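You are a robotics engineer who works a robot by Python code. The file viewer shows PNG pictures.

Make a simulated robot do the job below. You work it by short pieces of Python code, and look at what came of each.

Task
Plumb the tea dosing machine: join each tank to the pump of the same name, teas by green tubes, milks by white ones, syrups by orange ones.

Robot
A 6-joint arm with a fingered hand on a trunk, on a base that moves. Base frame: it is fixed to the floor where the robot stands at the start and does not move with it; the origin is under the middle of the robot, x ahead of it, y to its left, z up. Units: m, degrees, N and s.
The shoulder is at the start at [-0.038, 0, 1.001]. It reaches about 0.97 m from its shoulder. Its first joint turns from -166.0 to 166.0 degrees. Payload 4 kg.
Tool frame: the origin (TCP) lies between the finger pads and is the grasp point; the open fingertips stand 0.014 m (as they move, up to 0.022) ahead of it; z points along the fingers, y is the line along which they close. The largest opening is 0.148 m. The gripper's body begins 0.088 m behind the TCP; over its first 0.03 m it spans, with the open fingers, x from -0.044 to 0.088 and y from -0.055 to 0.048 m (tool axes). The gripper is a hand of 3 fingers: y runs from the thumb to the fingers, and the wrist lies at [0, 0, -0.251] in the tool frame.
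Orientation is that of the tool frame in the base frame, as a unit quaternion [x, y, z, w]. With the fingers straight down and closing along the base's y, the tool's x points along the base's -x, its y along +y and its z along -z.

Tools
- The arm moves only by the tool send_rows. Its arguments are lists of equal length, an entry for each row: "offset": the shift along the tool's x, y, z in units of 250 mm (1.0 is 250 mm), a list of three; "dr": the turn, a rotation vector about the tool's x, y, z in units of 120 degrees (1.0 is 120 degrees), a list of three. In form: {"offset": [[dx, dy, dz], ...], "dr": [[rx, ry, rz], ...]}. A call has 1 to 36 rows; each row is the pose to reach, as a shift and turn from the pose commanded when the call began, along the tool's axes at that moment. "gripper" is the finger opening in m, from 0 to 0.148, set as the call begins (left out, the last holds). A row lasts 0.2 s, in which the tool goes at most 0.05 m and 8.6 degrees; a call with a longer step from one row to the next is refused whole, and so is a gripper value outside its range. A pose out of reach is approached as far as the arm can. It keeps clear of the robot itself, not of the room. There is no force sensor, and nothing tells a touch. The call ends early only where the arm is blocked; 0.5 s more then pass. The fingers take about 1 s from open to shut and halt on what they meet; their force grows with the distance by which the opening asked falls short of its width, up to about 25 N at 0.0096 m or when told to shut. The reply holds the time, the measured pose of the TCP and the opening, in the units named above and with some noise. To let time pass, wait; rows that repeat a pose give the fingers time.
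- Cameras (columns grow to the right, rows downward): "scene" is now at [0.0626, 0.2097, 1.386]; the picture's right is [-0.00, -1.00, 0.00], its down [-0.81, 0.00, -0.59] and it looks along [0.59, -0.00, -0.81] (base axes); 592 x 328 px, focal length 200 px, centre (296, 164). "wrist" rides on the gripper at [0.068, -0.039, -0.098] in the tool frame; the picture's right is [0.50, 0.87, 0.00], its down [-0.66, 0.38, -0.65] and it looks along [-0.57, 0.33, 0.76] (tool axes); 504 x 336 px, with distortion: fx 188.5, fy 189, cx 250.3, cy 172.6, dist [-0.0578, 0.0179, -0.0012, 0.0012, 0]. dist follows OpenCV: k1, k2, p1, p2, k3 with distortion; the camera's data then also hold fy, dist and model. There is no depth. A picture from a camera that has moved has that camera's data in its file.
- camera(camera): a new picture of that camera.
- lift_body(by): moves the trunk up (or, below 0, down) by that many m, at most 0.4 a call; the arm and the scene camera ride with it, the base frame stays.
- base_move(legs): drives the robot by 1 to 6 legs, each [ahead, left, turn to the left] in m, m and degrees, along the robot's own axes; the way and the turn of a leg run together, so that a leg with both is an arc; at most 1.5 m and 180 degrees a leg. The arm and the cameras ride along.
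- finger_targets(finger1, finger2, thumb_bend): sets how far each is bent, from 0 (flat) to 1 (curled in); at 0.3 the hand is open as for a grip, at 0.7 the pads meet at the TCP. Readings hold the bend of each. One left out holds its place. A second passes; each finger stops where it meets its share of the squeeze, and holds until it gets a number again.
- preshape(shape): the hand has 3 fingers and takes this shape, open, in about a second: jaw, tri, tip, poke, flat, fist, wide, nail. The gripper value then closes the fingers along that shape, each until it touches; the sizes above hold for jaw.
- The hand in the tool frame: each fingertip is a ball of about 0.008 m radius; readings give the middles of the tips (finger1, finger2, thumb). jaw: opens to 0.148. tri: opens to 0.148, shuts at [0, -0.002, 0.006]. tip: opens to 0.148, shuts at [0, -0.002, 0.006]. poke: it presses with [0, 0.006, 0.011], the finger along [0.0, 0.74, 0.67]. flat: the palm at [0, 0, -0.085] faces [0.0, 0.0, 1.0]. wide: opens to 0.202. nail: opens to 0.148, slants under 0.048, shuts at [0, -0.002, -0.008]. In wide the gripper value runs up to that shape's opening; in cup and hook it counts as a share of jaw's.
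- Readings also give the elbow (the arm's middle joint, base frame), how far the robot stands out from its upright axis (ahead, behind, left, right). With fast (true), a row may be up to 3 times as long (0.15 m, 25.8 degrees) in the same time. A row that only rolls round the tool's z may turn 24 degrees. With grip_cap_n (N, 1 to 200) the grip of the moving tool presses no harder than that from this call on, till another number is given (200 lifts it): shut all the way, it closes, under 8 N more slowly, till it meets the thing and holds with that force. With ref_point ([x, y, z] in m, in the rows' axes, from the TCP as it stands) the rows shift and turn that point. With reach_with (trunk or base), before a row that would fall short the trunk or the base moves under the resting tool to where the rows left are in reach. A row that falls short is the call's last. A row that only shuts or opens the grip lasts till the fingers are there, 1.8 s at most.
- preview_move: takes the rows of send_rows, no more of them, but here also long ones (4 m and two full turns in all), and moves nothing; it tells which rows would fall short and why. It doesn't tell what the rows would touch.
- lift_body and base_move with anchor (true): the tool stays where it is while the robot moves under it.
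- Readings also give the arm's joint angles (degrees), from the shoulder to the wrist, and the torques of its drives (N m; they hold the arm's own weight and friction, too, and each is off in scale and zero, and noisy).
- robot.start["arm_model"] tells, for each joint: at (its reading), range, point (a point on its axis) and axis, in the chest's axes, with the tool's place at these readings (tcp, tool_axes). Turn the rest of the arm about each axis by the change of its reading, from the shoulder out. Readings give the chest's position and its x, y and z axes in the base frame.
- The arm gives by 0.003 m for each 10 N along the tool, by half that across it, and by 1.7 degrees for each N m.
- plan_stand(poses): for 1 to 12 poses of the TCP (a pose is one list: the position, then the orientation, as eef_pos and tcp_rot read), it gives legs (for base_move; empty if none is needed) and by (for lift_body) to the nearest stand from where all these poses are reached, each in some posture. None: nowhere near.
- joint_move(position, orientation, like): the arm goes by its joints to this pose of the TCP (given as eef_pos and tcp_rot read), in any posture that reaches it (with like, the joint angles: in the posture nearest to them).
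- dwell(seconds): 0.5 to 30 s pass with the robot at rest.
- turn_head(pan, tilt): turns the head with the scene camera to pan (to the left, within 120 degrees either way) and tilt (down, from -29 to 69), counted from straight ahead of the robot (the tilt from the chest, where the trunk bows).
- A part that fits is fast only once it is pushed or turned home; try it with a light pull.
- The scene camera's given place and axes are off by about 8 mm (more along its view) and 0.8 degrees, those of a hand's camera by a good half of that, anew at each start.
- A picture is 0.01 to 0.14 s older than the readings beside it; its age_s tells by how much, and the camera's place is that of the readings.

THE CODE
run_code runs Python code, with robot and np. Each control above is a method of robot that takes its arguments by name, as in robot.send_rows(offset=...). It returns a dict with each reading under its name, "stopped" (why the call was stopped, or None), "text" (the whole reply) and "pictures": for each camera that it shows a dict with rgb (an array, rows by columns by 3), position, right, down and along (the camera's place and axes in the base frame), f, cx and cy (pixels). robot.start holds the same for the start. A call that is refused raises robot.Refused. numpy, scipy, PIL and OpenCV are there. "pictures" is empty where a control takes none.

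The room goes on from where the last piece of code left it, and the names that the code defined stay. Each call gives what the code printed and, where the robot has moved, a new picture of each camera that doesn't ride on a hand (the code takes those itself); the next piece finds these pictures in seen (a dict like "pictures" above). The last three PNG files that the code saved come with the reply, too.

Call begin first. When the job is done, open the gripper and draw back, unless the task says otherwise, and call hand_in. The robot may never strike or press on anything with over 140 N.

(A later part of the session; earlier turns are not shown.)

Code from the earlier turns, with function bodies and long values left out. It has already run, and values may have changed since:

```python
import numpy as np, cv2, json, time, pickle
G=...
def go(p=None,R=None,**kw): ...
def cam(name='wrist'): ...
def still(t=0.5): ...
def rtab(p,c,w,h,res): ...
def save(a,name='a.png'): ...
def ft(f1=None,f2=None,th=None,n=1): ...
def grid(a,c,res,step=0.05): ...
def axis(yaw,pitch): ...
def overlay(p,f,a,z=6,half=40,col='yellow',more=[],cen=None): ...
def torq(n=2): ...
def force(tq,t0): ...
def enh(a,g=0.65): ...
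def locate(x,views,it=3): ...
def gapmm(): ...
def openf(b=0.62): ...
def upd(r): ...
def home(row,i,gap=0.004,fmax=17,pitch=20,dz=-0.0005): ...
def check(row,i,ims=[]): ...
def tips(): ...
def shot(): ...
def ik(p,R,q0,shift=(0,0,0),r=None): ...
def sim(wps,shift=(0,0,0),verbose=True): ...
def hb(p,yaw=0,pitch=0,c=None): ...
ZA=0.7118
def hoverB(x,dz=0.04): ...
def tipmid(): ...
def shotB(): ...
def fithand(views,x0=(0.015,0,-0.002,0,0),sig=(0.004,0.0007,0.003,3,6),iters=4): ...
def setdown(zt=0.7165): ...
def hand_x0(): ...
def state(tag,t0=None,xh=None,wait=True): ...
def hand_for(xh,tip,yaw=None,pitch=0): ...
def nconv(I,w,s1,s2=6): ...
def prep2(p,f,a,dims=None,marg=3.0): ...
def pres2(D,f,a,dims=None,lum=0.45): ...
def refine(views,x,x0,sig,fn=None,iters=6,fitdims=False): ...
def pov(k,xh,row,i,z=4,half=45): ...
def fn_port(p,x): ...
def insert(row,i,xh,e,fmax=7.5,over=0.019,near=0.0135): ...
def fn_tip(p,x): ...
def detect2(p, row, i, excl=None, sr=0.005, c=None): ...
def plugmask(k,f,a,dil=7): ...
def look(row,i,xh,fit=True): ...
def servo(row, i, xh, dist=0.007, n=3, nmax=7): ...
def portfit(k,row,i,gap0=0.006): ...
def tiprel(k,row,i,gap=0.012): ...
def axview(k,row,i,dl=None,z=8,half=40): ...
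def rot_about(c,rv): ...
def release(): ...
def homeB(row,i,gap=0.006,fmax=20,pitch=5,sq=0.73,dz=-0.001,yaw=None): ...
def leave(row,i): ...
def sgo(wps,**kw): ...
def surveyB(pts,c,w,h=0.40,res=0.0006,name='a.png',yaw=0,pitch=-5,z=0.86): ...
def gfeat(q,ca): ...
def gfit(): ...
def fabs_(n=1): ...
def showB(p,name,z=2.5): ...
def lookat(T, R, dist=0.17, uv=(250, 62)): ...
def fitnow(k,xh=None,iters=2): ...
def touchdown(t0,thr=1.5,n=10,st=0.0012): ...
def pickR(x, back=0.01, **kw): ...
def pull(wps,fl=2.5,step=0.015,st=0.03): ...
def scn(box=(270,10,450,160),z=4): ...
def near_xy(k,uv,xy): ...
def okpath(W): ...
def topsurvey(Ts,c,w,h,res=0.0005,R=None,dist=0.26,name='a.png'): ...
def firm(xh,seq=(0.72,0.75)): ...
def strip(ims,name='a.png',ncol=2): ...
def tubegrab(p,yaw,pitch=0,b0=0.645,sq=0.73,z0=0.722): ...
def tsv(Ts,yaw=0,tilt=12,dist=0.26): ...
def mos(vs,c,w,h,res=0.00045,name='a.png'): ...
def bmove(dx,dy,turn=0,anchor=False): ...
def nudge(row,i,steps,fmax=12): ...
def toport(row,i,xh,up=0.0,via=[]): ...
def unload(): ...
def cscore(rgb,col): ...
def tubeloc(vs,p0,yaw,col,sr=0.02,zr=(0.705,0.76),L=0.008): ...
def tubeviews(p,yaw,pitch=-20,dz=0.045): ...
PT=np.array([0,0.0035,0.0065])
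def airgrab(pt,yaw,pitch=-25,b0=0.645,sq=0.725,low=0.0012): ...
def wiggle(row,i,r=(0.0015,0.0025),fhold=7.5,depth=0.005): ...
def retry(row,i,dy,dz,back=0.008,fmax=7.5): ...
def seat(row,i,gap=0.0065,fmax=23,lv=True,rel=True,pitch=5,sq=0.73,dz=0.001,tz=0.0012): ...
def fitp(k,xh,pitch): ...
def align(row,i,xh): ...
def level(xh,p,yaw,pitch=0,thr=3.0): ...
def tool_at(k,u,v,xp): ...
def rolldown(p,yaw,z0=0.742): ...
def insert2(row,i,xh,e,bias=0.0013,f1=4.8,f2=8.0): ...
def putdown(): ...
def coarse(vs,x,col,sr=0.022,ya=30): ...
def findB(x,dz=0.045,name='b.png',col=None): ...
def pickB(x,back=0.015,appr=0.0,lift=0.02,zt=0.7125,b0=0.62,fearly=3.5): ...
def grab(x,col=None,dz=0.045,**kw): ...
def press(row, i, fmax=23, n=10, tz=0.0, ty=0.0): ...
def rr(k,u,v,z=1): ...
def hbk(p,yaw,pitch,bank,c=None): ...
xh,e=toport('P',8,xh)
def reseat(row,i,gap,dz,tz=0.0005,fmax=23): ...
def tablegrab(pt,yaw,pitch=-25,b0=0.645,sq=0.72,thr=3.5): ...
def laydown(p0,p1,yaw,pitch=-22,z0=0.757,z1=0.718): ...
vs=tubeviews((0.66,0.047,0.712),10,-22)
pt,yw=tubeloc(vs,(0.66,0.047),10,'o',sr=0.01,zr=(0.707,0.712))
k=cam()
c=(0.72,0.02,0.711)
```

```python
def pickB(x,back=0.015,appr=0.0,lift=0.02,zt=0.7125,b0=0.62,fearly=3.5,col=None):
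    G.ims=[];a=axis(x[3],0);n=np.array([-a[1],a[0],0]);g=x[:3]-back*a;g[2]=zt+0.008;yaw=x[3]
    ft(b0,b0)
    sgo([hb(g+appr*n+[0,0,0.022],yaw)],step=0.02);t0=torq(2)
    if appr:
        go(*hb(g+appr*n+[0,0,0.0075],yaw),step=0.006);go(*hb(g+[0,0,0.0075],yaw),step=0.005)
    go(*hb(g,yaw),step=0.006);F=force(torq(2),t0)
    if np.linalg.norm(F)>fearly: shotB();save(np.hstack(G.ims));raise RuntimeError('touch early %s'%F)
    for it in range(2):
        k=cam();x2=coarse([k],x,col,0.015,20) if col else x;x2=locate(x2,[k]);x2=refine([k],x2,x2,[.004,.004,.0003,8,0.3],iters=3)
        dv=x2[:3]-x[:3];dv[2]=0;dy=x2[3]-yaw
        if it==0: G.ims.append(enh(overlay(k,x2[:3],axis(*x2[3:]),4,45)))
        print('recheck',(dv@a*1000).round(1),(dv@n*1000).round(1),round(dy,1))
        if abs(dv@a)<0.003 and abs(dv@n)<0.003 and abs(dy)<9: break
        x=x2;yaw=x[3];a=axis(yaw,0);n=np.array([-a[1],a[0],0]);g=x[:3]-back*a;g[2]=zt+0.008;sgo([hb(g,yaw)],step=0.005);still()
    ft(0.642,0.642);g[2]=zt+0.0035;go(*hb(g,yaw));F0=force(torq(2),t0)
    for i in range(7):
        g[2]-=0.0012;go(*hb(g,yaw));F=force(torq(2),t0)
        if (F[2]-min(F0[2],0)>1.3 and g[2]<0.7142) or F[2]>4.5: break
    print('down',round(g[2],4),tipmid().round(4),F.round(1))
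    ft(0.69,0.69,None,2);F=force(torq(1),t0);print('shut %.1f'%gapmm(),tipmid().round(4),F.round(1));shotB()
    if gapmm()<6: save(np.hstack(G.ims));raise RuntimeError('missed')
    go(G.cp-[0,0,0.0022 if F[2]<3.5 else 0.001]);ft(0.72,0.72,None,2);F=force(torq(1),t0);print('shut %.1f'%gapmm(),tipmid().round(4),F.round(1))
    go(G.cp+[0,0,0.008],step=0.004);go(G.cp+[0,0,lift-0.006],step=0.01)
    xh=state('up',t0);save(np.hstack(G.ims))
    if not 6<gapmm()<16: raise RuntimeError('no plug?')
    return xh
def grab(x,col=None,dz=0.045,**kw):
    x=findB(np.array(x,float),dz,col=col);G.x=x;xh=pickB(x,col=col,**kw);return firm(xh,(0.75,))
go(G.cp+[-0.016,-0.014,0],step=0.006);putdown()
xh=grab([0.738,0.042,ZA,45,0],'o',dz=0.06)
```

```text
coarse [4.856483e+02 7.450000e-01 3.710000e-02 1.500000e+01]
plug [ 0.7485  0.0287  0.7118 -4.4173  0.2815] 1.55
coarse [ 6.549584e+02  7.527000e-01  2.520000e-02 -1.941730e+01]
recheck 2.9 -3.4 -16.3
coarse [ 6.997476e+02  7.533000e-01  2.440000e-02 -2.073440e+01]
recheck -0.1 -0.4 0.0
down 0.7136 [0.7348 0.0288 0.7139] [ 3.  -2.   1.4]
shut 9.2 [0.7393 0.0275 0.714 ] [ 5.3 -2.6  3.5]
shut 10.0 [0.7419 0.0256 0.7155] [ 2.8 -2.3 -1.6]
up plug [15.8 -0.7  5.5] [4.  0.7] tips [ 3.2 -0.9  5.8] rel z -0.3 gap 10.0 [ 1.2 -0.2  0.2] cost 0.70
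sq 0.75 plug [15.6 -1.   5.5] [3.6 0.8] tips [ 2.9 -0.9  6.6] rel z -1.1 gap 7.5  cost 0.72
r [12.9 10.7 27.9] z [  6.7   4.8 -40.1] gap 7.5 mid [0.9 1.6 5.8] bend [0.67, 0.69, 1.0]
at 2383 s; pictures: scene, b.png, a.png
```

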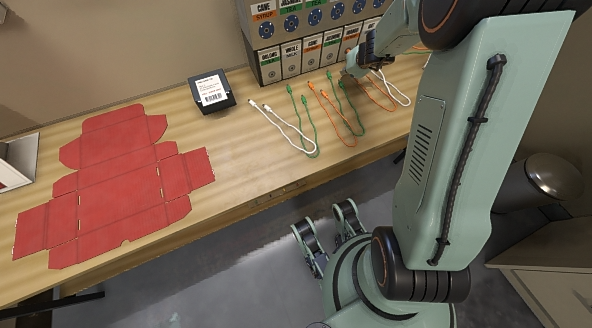

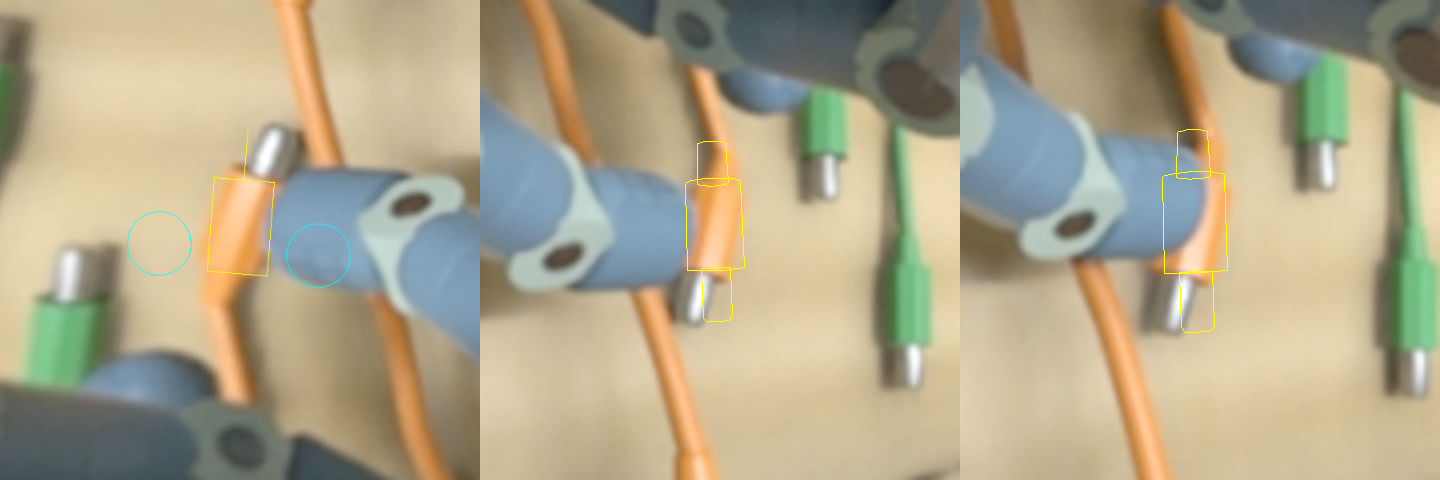

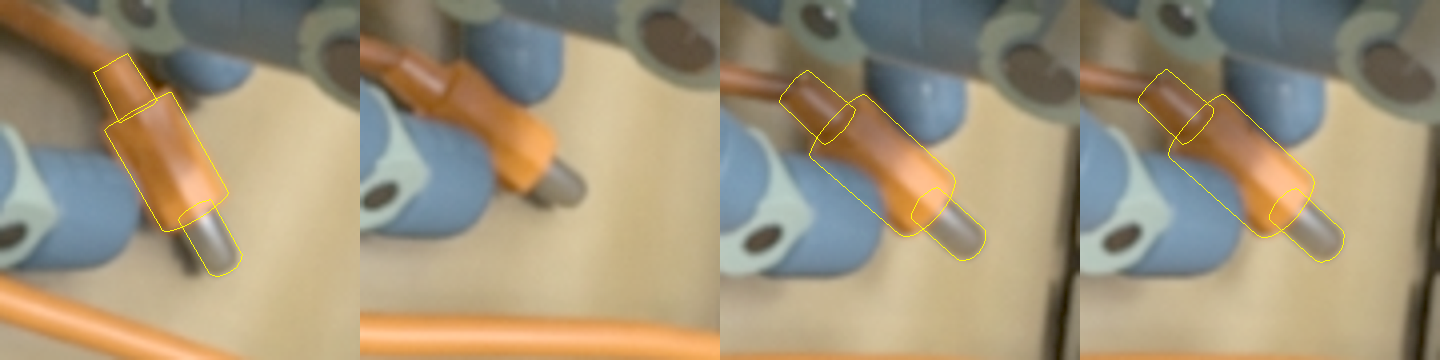

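```python
xh,e=toport('P',6,xh,0.06,[hb((0.72,-0.03,0.87),0,0)])
d=insert2('P',6,xh,e,bias=0.001)
```

```text
sim ok False end [ 41.  27.   0.  64.  40.  50. 127.] margin [119.  91.  99.  39.  73.  65.  34.] min|q6| 8.0 maxstep 23.0 E 0.0002
Traceback (most recent call last):
  File "code224", line 1, in <module>
    xh,e=toport('P',6,xh,0.06,[hb((0.72,-0.03,0.87),0,0)])
         ~~~~~~^^^^^^^^^^^^^^^^^^^^^^^^^^^^^^^^^^^^^^^^^^^
  File "code165", line 18, in toport
    if not sim(W+[hand_for(xh,P+0.012*NF)]): raise RuntimeError('sim')
                                             ^^^^^^^^^^^^^^^^^^^^^^^^^
RuntimeError: sim
at 2383 s; pictures: none, as the robot has not moved
```

```python
xh,e=toport('P',6,xh,0,[hb((0.735,0.025,0.755),-8,0),hb((0.73,0.015,0.80),3,0),hb((0.72,-0.03,0.87),0,0)])
d=insert2('P',6,xh,e,bias=0.001)
```

```text
sim ok True end [ 41.  27.   0.  64.  40.  50. 127.] margin [119.  91.  99.  39.  73.  65.  45.] min|q6| 8.0 maxstep 7.0 E 0.0
 hand [15.9 -1.3  5.1] [3.4 1.9] port ([0.2, 0.7], 0.92, 1.0) tip-port [-29.9  -2.5   1.5] axis [0.8 1.5] gap 7.5
 hand [15.8 -1.3  5.3] [4.5 1.6] port ([0.5, 0.3], 0.91, 1.0) tip-port [-22.7  -1.1  -0.7] axis [1.8 0.4] gap 7.5
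 hand [16.1 -0.9  4.7] [5.4 0.3] port ([0.5, -0.6], 0.9, 0.98) tip-port [-17.1  -0.6  -0.5] axis [ 2.6 -0.9] gap 7.5
 mean [15.9 -1.2  5.2] [4.8 1. ]
 hand [15.9 -1.2  5.2] [4.8 1. ] port ([0.1, -0.9], 0.9, 0.91) tip-port [-11.3  -1.9  -0.2] axis [1.1 0.2] gap 7.5
 hand [15.9 -1.2  5.2] [4.8 1. ] port ([0.8, -0.4], 0.9, 0.88) tip-port [-7.9  0.5 -1.3] axis [1.1 0.2] gap 7.5
 hand [15.9 -1.2  5.2] [4.8 1. ] port ([-0.5, 1.1], 0.9, 0.87) tip-port [-6.6  0.4 -1. ] axis [1.1 0.2] gap 7.5
-4.0:[0.0, -0.1, -0.1] -2.5:[0.2, -0.1, -0.1] -1.0:[0.5, 0.1, -0.4] 0.5:[0.8, -0.2, -1.0] 2.0:[0.2, 0.3, -0.9] 3.5:[-2.0, 0.4, -0.3] 5.0:[-2.9, 0.9, -1.1] 6.5:[-3.9, 0.9, -1.4] 8.0:[-3.4, 0.7, -1.8] 9.5:[-5.0, 0.7, -0.5]
stage1 tips [-20.1   0.1   0.8] front est -6.6 gap 8.8 
11.0:[-6.5, 1.1, -0.3] 12.5:[-7.3, 1.3, -0.7] 14.0:[-8.0, 0.9, -0.8] 15.5:[-10.6, 1.0, -0.4]
stage2 tips [-17.3  -0.2   0.1] gap 6.9
at 2404 s; pictures: scene, c.png, a.png
```

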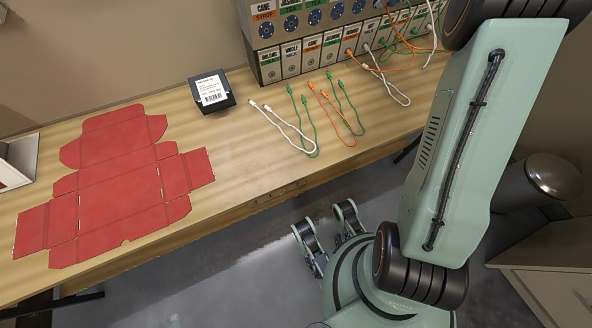

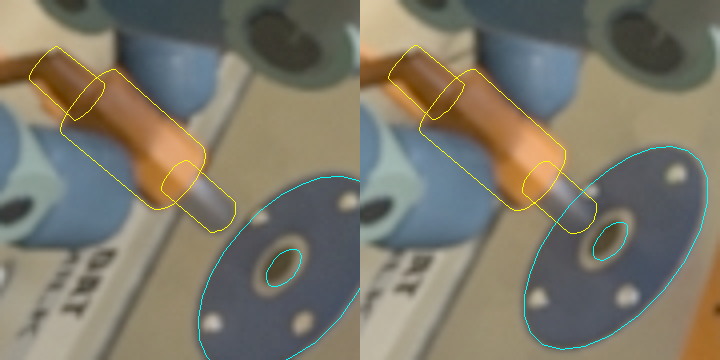

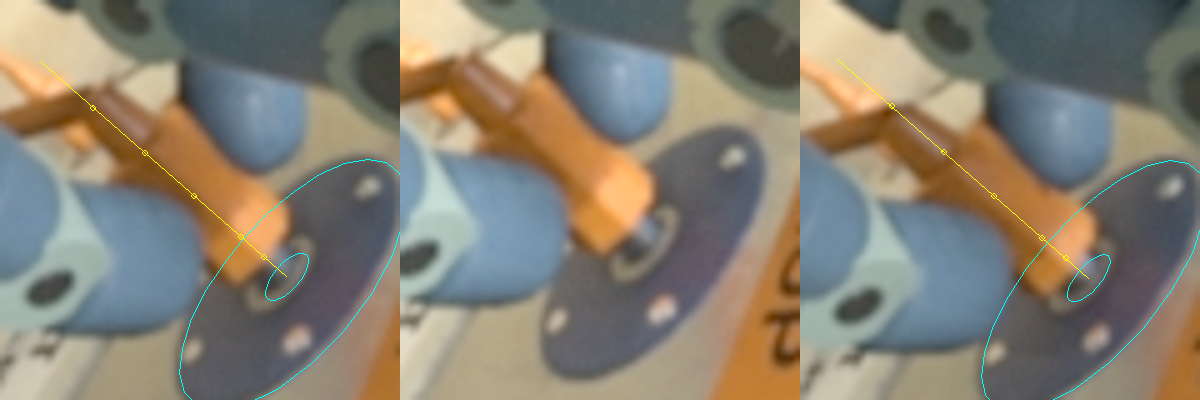

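```python
seat('P',6,0.0052,dz=-0.0012,tz=0.0005)
```

```text
closed [-37.6  -1.2  -0.5] gap 3.2 [-3.3  0.2 -1.3]
-5@-38.2 -8@-37.9 -9@-37.8 -12@-37.6 -12@-36.7 -14@-35.9 -15@-36.0 -13@-32.1 -15@-30.7 -16@-30.6 -18@-31.2 -19@-31.1 -19@-31.2 -21@-30.6 -22@-30.3 -22@-28.8 -22@-28.7 | last [-21.6   2.3  -4.8] [-28.7   1.   -0.8] gap 2.1
at 2428 s; pictures: scene, a.png, b.png
```

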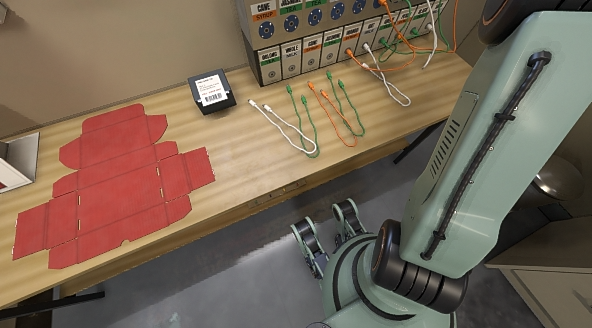

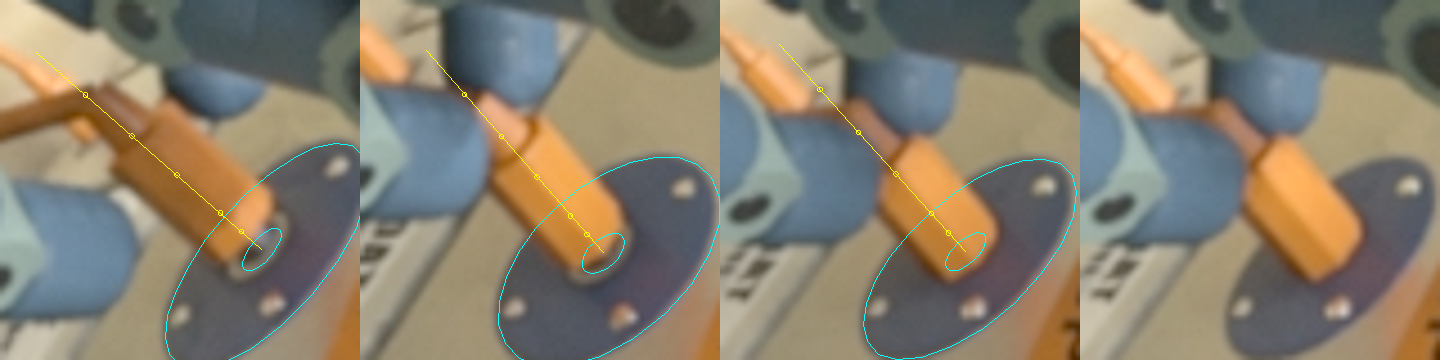

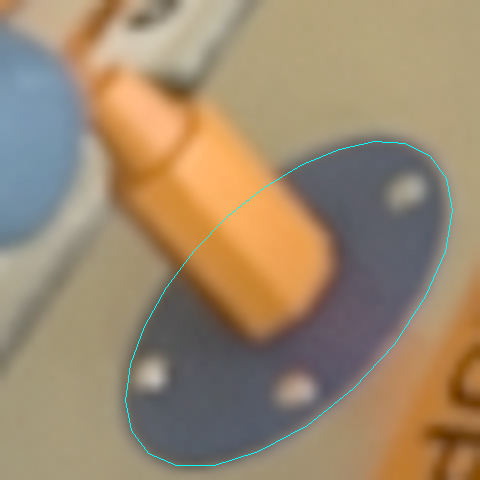

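```python
sgo([hb((0.68,-0.05,0.98),10,-5)])
bmove(0,0.16)
vs=tsv([(0.53,0.13),(0.53,0.30)],dist=0.19)
ims=[np.array(grid(rtab(k,c,0.17,0.20,0.00028),c,0.00028,0.05)) for k,c in zip(vs,[(0.54,0.14,0.708),(0.55,0.30,0.708)])]
strip(ims[::-1])
```

```text
None [0.0462, 0.4687, 16.2] chest [0.121 0.442 0.882] pinch [0.677 0.108 0.98 ] [50.8, 13.5, 0.0, 74.8, 43.8, 67.5, 110.7]
at 2437 s; pictures: scene, a.png
```

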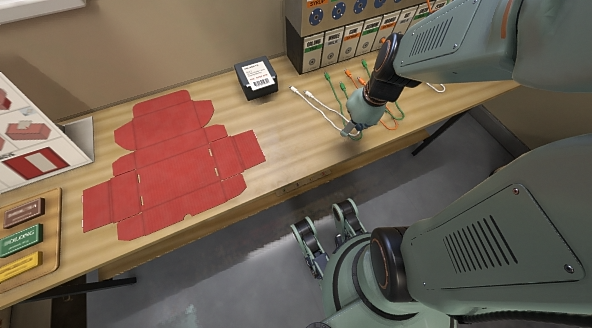

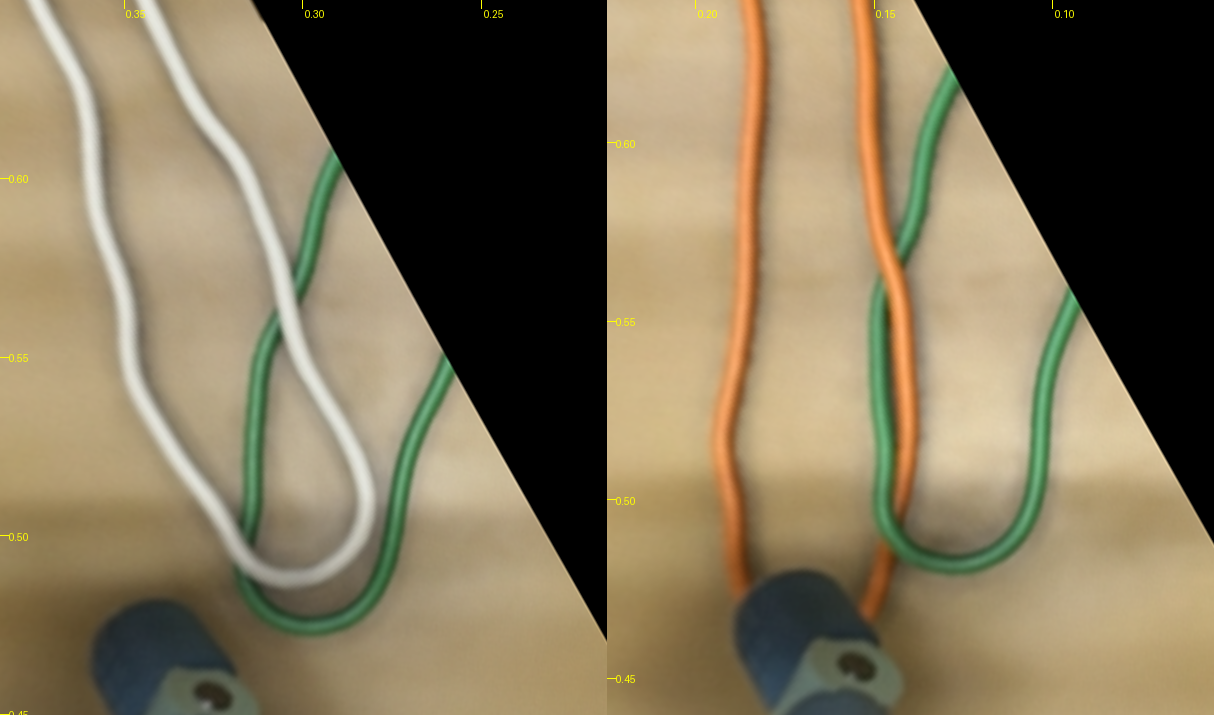

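```python
ft(0.635,0.635)
sgo([hb((0.52,0.12,0.86),60,-25)])
vs=tubeviews((0.482,0.126,0.710),90,-30)
pt,yw=tubeloc(vs,(0.482,0.125),90,'g',sr=0.008,zr=(0.707,0.713),L=0.005)
tablegrab(pt,88,-30,b0=0.65);print(G.last['joint angles'])
```

```text
tube 0.7 [0.481  0.125  0.7091] (80, 20)
down [0.481  0.125  0.7137] [0.482  0.1221 0.7134] [-0.1 -0.2  3.1]
0.675 0.7127 [-0.  -0.7  3.9] [0.4818 0.1254 0.7153] 3.4
0.695 0.7127 [-0.4  0.   3.7] [0.4824 0.1259 0.7141] 2.0
r [ 7.6  9.2 27. ] z [  6.1   5.9 -41.2] gap -0.2 mid [-1.   2.9  6. ] bend [0.7, 0.69, 1.0] [0.4806 0.1283 0.7138]
gap 1.2
[51.0, 18.1, 0.0, 104.9, 20.7, 57.7, 29.0]
at 2460 s; pictures: scene, a.png, b.png
```

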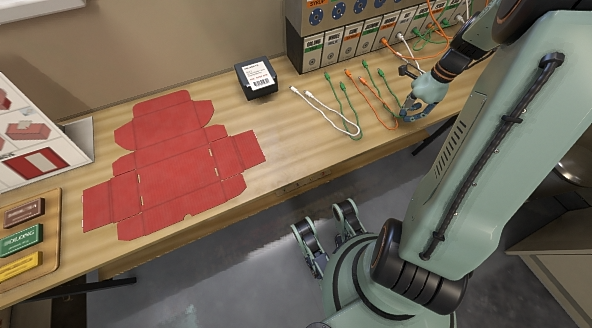

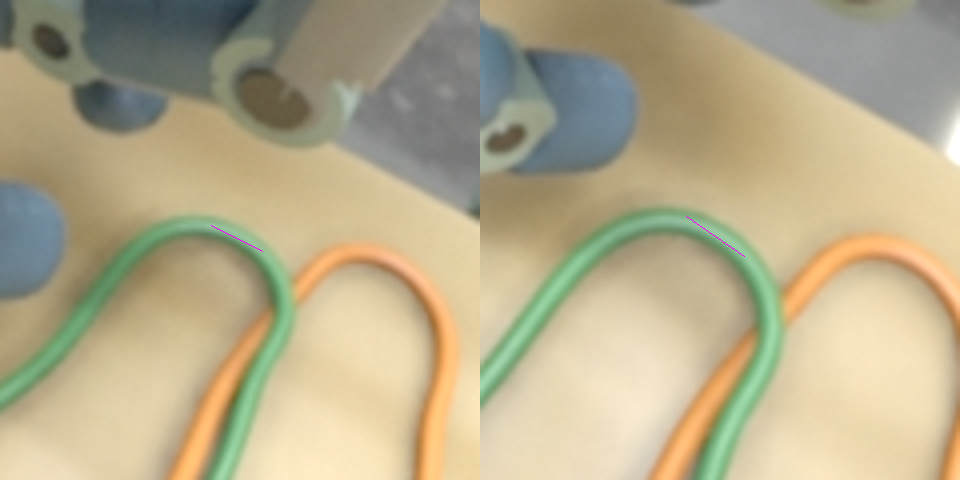

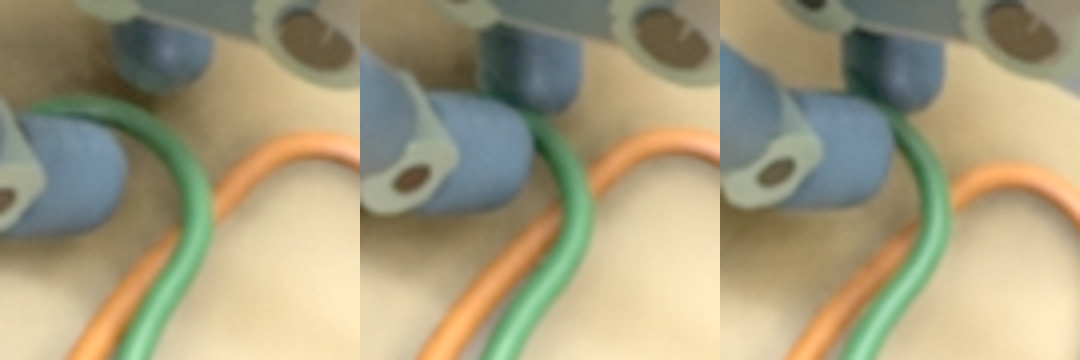

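```python
W=[hb((0.475,0.145,0.80),85,-25,PT),hb((0.47,0.155,0.88),80,-15,PT),hb((0.47,0.155,0.96),70,-5,PT),hb((0.48,0.15,1.04),58,0,PT)]
print(sim(W),okpath(W));ims=[]
for w in W:
    sgo([w],step=0.01);still();ims.append(scn((320,20,460,160),4));print(round(gapmm(),1),fabs_().round(1))
    if gapmm()<-2: break
strip(ims);showB(cam(),'b.png',2)
```

```text
sim ok True end [ 72.  12.   0.  76.  46. 112.  57.] margin [ 92.  96.  99.  42. 118.   3. 115.] min|q6| 58.0 maxstep 4.0 E 0.0
True True
1.2 [ 0.1 -0.1 -0.1]
1.2 [ 0.2  0.1 -0.3]
1.2 [ 0.6 -0.  -0.2]
1.2 [0.8 0.3 0. ]
at 2472 s; pictures: scene, a.png, b.png
```

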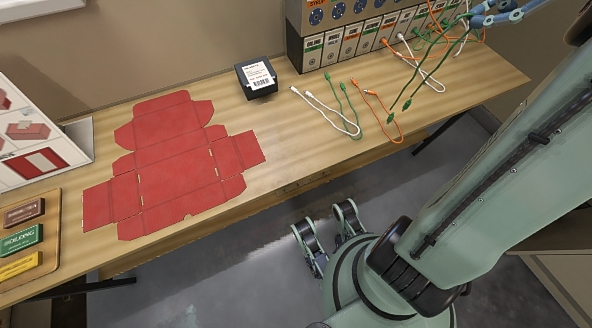

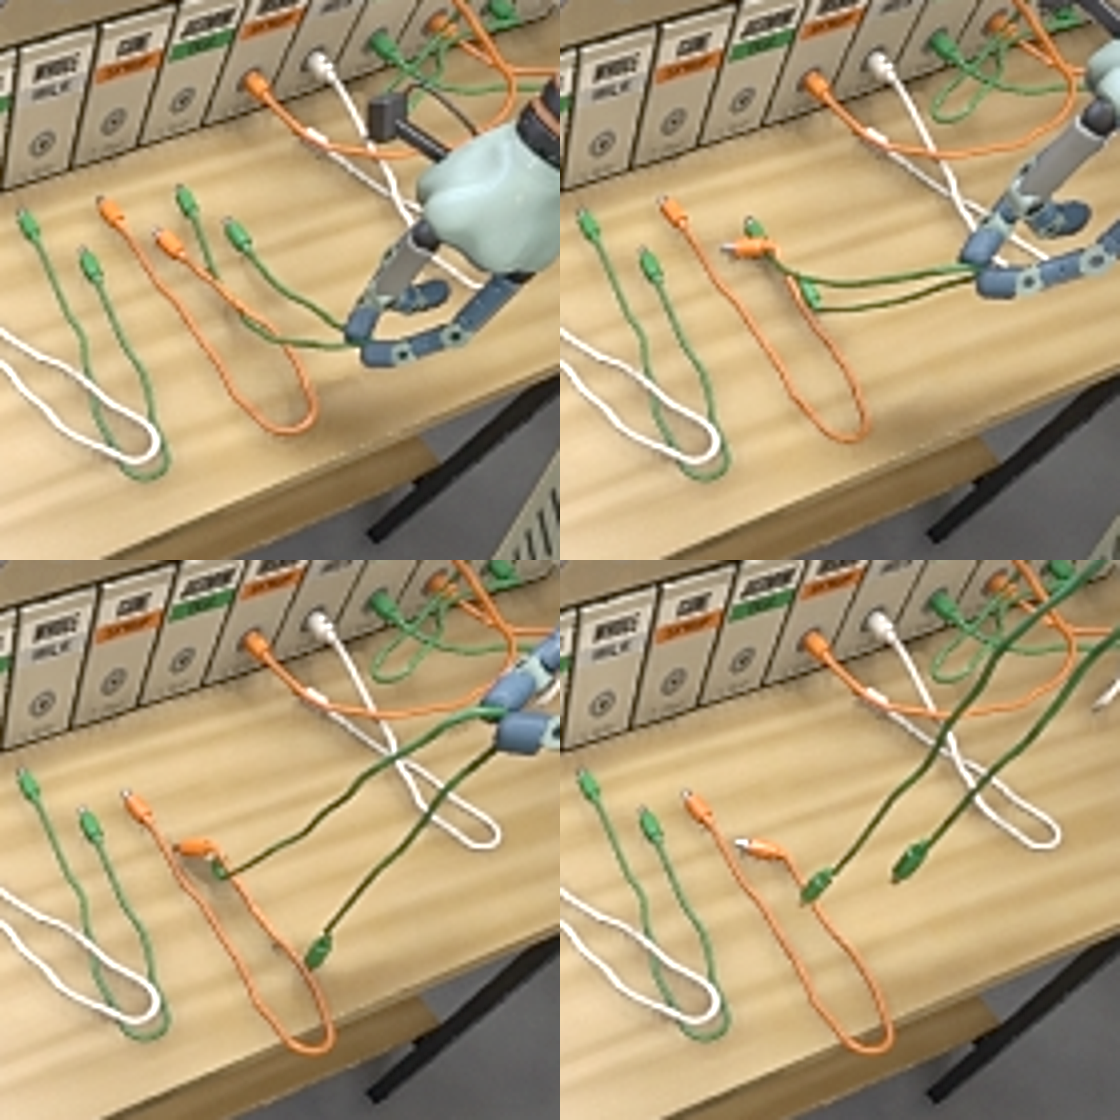

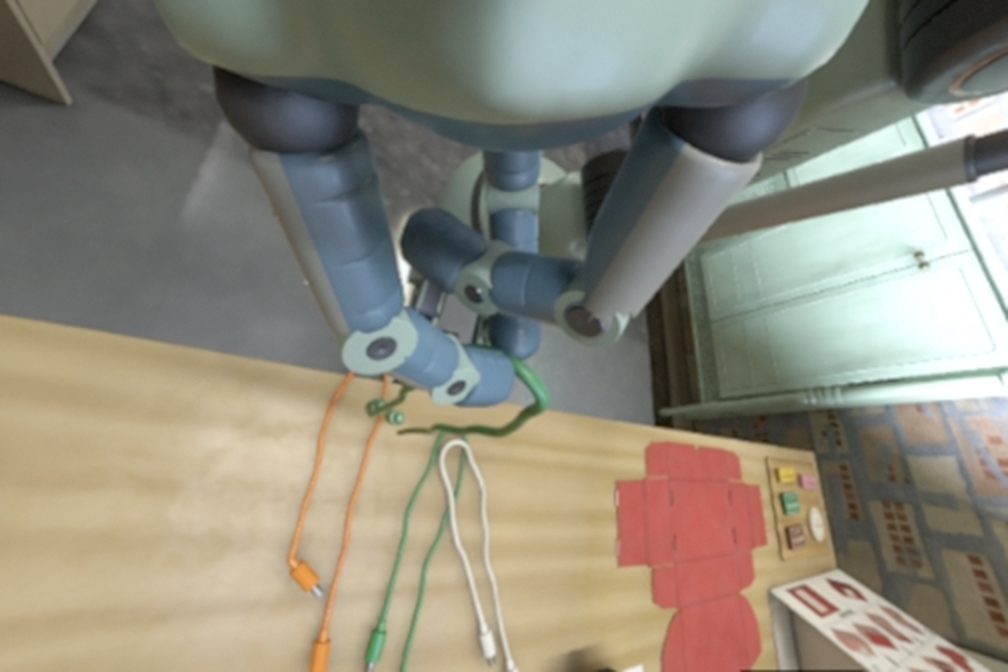

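```python
bmove(0,-0.11)
Y0=0.05
W=[hb((0.50,Y0,1.06),50,0,PT),hb((0.73,Y0,1.06),45,5,PT),hb((0.735,Y0,1.01),45,5,PT),hb((0.705,Y0,0.96),50,0,PT),hb((0.62,Y0,0.93),60,-5,PT),hb((0.53,Y0,0.865),75,-15,PT),hb((0.46,Y0,0.785),85,-25,PT)]
ok=sim(W) and okpath(W);print(ok)
if ok:
    ims=[]
    sgo(W[:2],step=0.015);still(2);sgo([W[2]],step=0.012)
    for w in W[3:]:
        sgo([w],step=0.012);still();ims.append(scn((300,0,450,150),3.7))
    strip(ims);print(gapmm())
```

```text
None [0.0712, 0.3669, 16.1] chest [0.12  0.331 0.882] pinch [0.48  0.038 1.037] [71.3, 11.6, 0.0, 76.1, 46.1, 112.1, 57.4]
sim ok True end [ 54.  11.   0. 108.  23.  67.  30.] margin [ 93.  84.  99.  30. 107.   3.  72.] min|q6| 67.0 maxstep 8.0 E 0.0
True
1.2235304162648397
at 2496 s; pictures: scene, a.png
```

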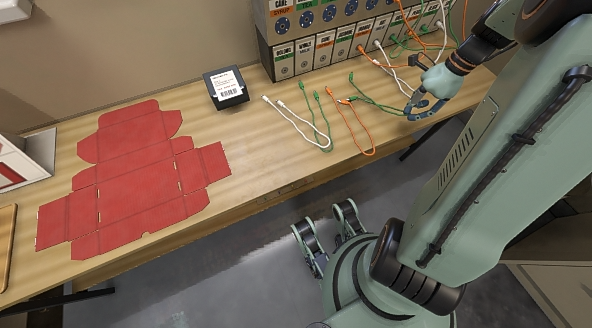

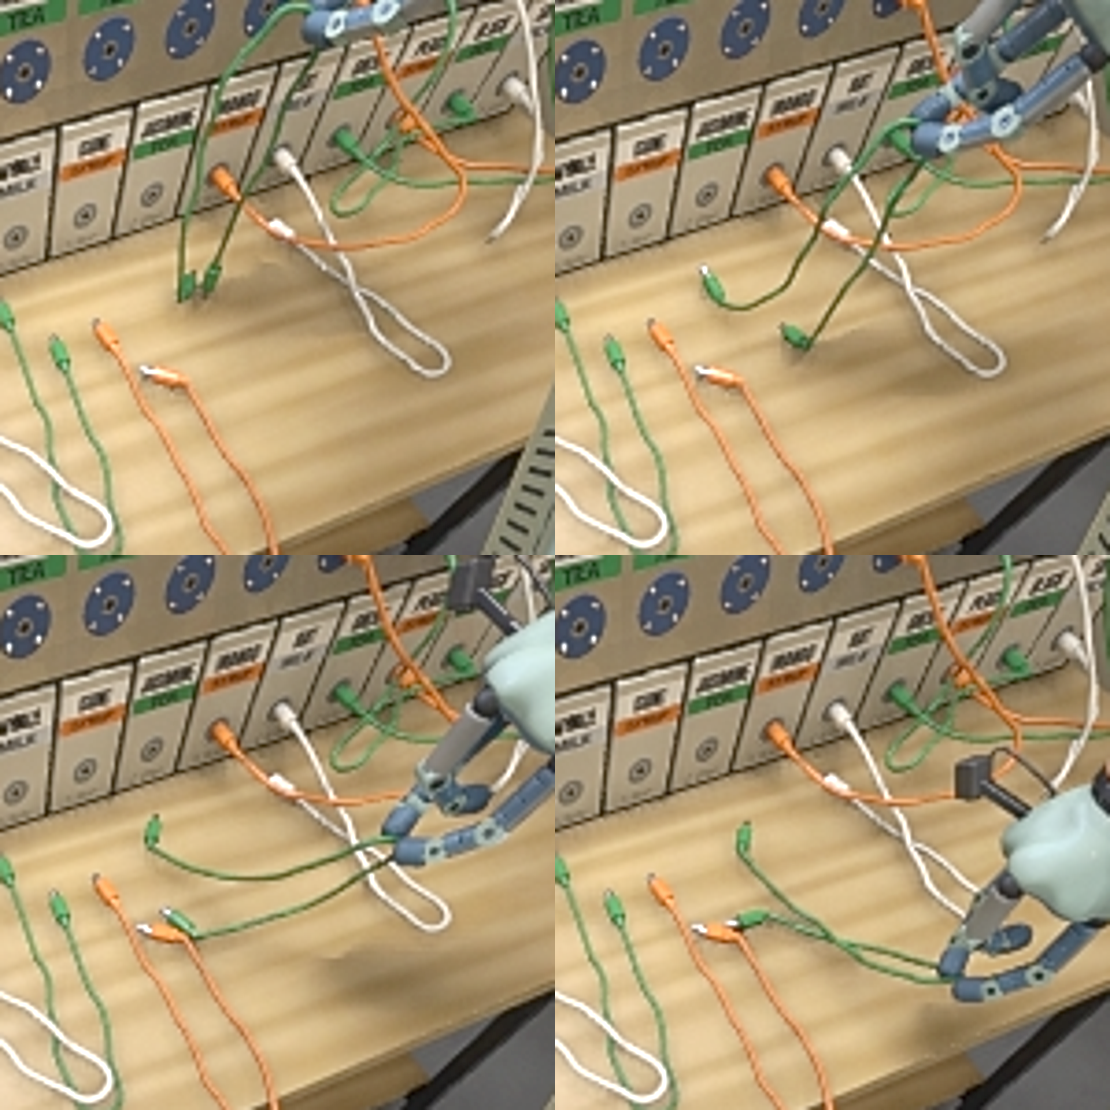

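```python
W=[hb((0.43,0.03,0.75),72,-28,PT),hb((0.425,0.025,0.72),68,-30,PT)]
print(okpath(W));sgo(W,step=0.008);still();save(scn((300,30,450,170),6))
```

```text
True
at 2499 s; pictures: scene, a.png
```

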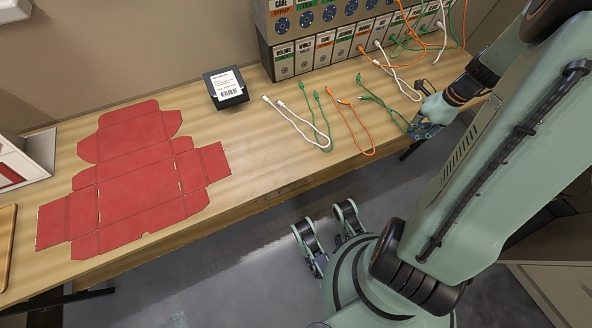

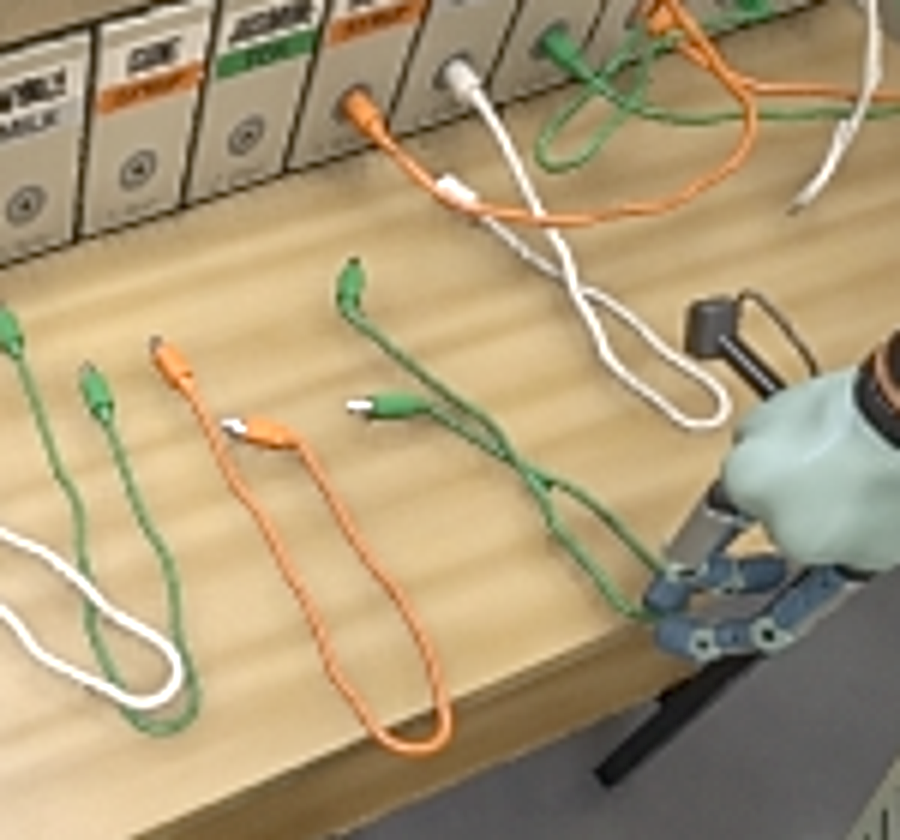

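```python
ft(0.69,0.69);ft(0.65,0.65);still();go(G.cp+[0,0,0.06],step=0.012);openf(0.62)
sgo([hb((0.55,0.02,0.86),40,-15)])
vs=tsv([(0.55,0.08),(0.68,0.07)])
mos(vs,(0.61,0.10,0.709),0.32,0.42,res=0.0005);
```

```text
at 2510 s; pictures: scene, a.png
```

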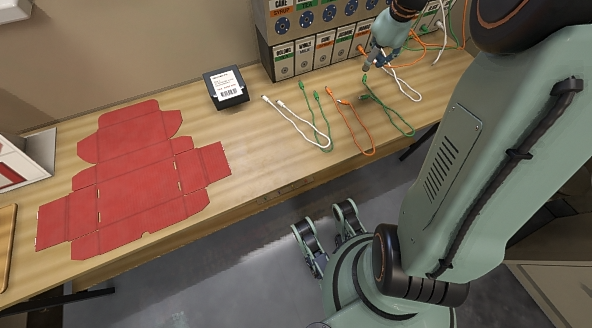

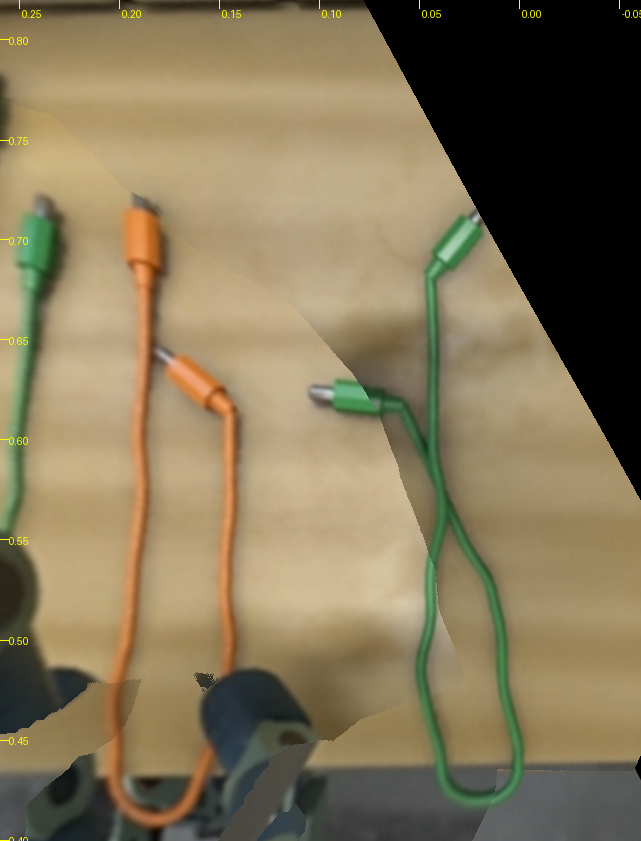

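```python
def nudgeplug(p0,p1,yaw=0,z=0.7165,pitch=-5):
    openf(0.62)
    sgo([hb((*p0,0.76),yaw,pitch)]);sgo([hb((*p0,z),yaw,pitch)],step=0.008);sgo([hb((*p1,z),yaw,pitch)],step=0.004);still()
    pm=np.array(p1)+0.25*(np.array(p0)-np.array(p1));sgo([hb((*pm,z),yaw,pitch),hb((*pm,0.76),yaw,pitch)],step=0.01)
nudgeplug((0.707,0.024),(0.707,0.047))
xh=grab([0.716,0.042,ZA,-8,0],'g')
```

```text
coarse [ 8.643943e+02  7.090000e-01  3.990000e-02 -2.800000e+01]
plug [  0.7087   0.0404   0.7115 -28.9252  -0.51  ] 1.06
coarse [ 7.61074e+02  7.10100e-01  3.97000e-02 -2.89252e+01]
recheck -0.4 0.1 0.4
down 0.7136 [0.6938 0.0481 0.7136] [ 2.2 -2.9  0.4]
shut 11.3 [0.6963 0.0467 0.7136] [ 0.4 -2.4  0.9]
shut 10.0 [0.6994 0.0451 0.7152] [ 0.4 -2.1 -1.9]
up plug [18.7  0.9  1.6] [ 3.3 -1.5] tips [2.7 0.2 5.2] rel z -3.6 gap 10.0 [ 0.4 -1.1 -1.1] cost 0.70
sq 0.75 plug [18.9  0.6  3. ] [ 2.7 -0.5] tips [ 3.2 -0.4  5.3] rel z -2.3 gap 8.6  cost 0.72
r [12.9 12.1 26.6] z [  7.1   6.8 -40.6] gap 8.6 mid [0.4 2.2 7. ] bend [0.67, 0.68, 1.0]
at 2537 s; pictures: scene, b.png, a.png
```

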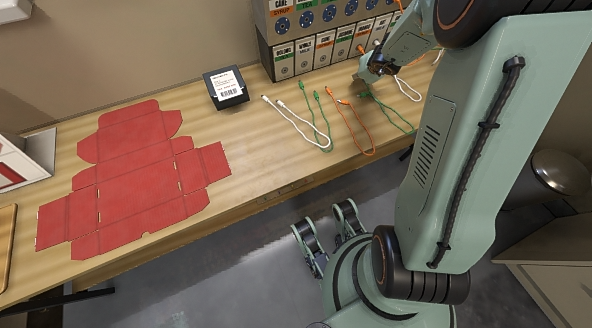

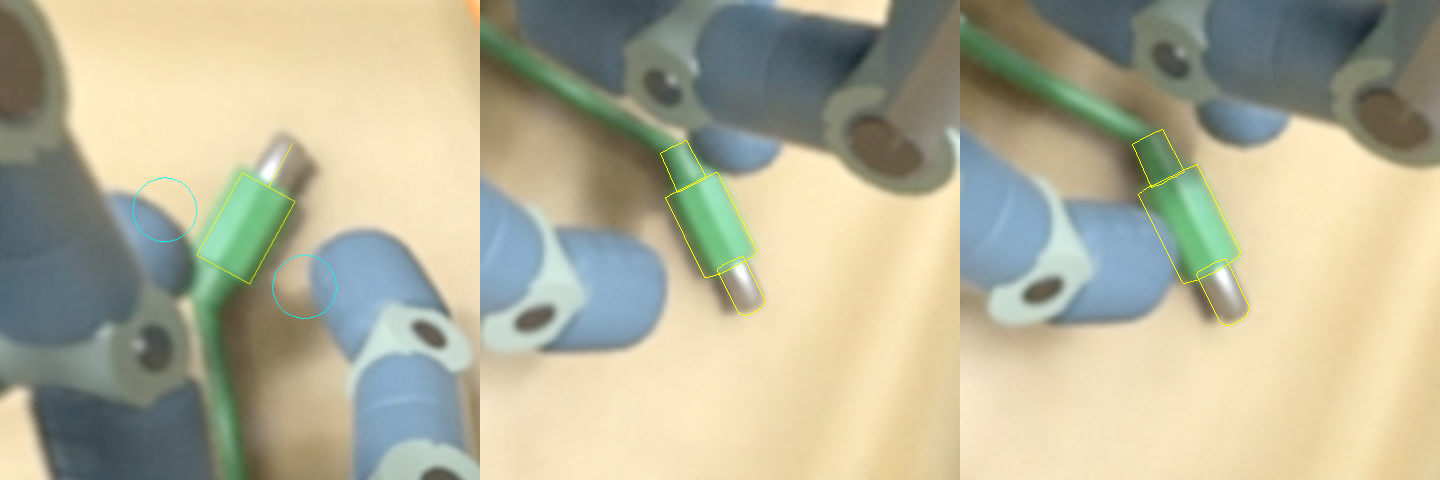

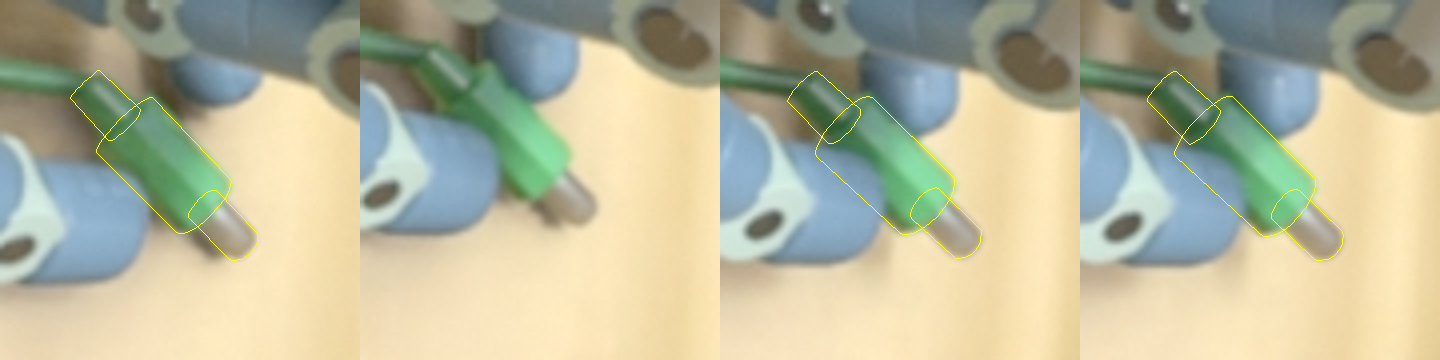

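```python
import inspect
via=[hb((0.705,0.048,0.75),-10,0),hb((0.73,0.06,0.76),0,0)]
xh,e=toport('T',4,xh,0,via)
print(xh,e)
```

```text
sim ok True end [ 30.  25.   0.  93.  66.  25. 100.] margin [128.  93.  99.  34.  48.  86.  72.] min|q6| 5.0 maxstep 15.0 E 0.0
 hand [19.2  0.5  3.2] [ 3.7 -2.5] port ([-0.2, -0.6], 0.85, 1.0) tip-port [-30.   -0.1   0.7] axis [ 2.  -2.1] gap 8.8
 hand [19.1  0.3  3.6] [ 4.7 -4.8] port ([0.1, -0.9], 0.86, 1.0) tip-port [-23.4  -1.   -1.9] axis [ 2.5 -3.3] gap 8.8
 hand [18.9  0.1  3.9] [ 4.7 -4.4] port ([1.1, -1.4], 0.85, 1.0) tip-port [-17.9  -1.2   0.1] axis [ 2.1 -1.7] gap 8.8
 mean [19.4  0.9  2.7] [ 3.2 -2.2]
 hand [19.4  0.9  2.7] [ 3.2 -2.2] port ([1.0, -0.7], 0.86, 0.91) tip-port [-11.   -0.7  -0.7] axis [ 0.9 -0. ] gap 8.8
 hand [19.4  0.9  2.7] [ 3.2 -2.2] port ([0.6, -1.1], 0.87, 0.85) tip-port [-8.1  0.6 -0.3] axis [ 0.9 -0. ] gap 8.8
 hand [19.4  0.9  2.7] [ 3.2 -2.2] port ([-0.0, -1.0], 0.87, 0.81) tip-port [-6.7 -0.2 -0.2] axis [ 0.9 -0. ] gap 8.8
[ 1.93692708e-02  9.33438953e-04  2.65506725e-03  3.21610906e+00
 -2.24063466e+00] [-0.007  0.     0.   ]
at 2545 s; pictures: scene, c.png
```

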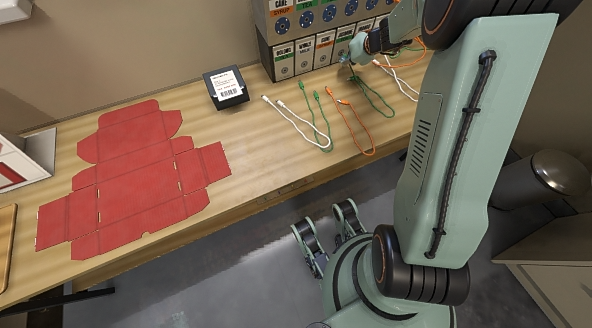

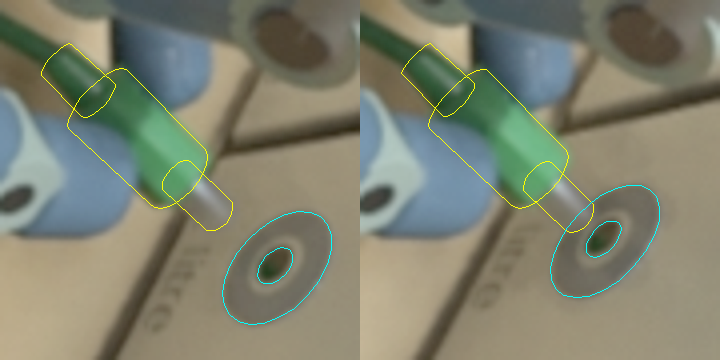

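```python
d=insert2('T',4,xh,e,bias=0.001)
```

```text
-4.0:[-1.3, 0.1, 0.4] -2.5:[-0.8, 0.1, 0.5] -1.0:[0.1, -0.2, -0.0] 0.5:[-1.0, 0.1, 0.2] 2.0:[-0.6, 0.0, -0.1] 3.5:[-0.0, 0.3, -1.7] 5.0:[-2.1, 0.7, -1.2] 6.5:[-3.8, 0.8, -0.9] 8.0:[-5.0, 0.9, 0.2]
stage1 tips [-22.6   0.7   0.2] front est -6.1 gap 8.4
at 2552 s; pictures: scene, a.png
```

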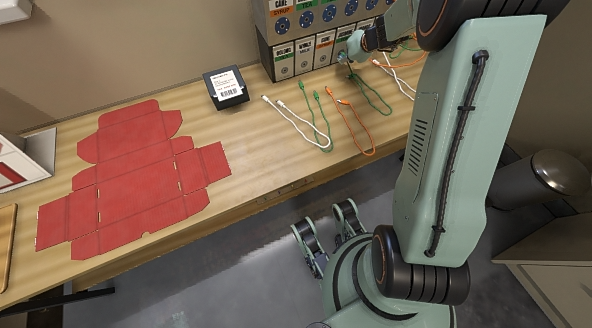

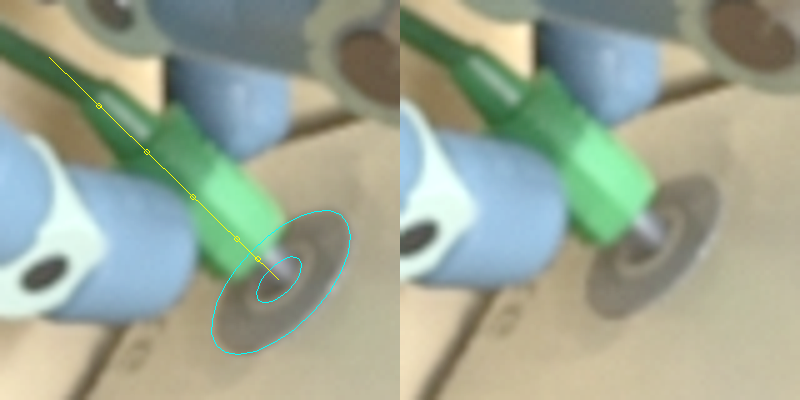

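```python
nudge('T',4,[(1.5,0,0),(1.5,0,0),(1.0,0,0)],fmax=7.5)
```

```text
(1.5, 0, 0) [-4.3  0.3 -1. ] [-22.1   0.5   0.5] 8.8
(1.5, 0, 0) [-6.5  0.3 -0.2] [-20.6   1.1   0.9] 8.6
(1.0, 0, 0) [-7.   0.4 -0.9] [-20.6   0.4   1. ] 8.7
at 2555 s; pictures: scene, a.png
```

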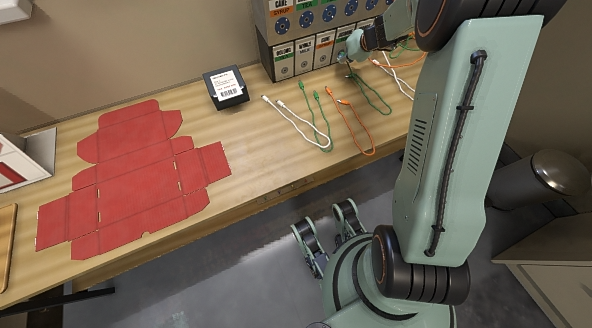

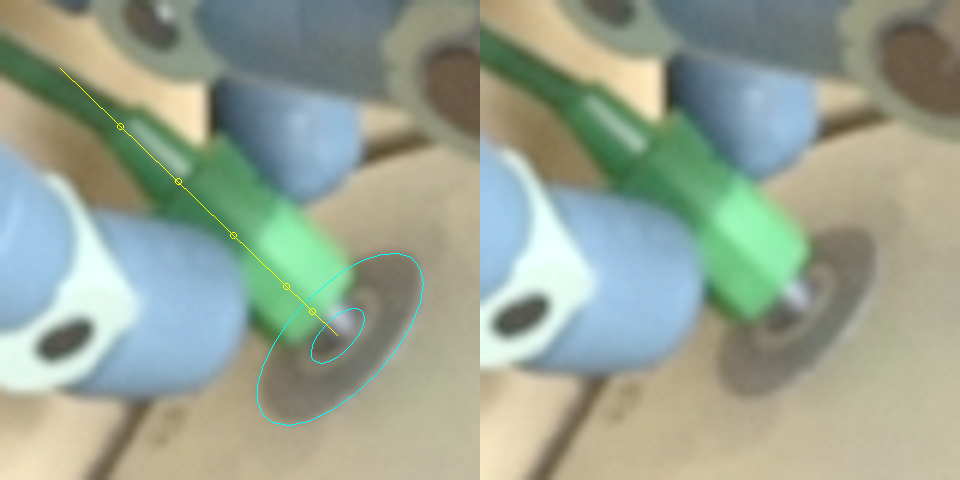

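```python
seat('T',4,0.0052,dz=0,tz=0.001)
```

```text
closed [-38.5  -1.    2.2] gap 2.6 [-1.3  0.7 -1.1]
-3@-36.9 -6@-37.5 -9@-36.5 -10@-36.0 -13@-34.8 -12@-35.2 -12@-33.1 -12@-33.0 -13@-30.9 -14@-30.8 -19@-30.3 -20@-30.5 -21@-30.5 -21@-28.8 -23@-28.2 | last [-23.5  -1.6  -1.2] [-28.2   0.1   0.5] gap 1.5
at 2577 s; pictures: scene, a.png, b.png
```

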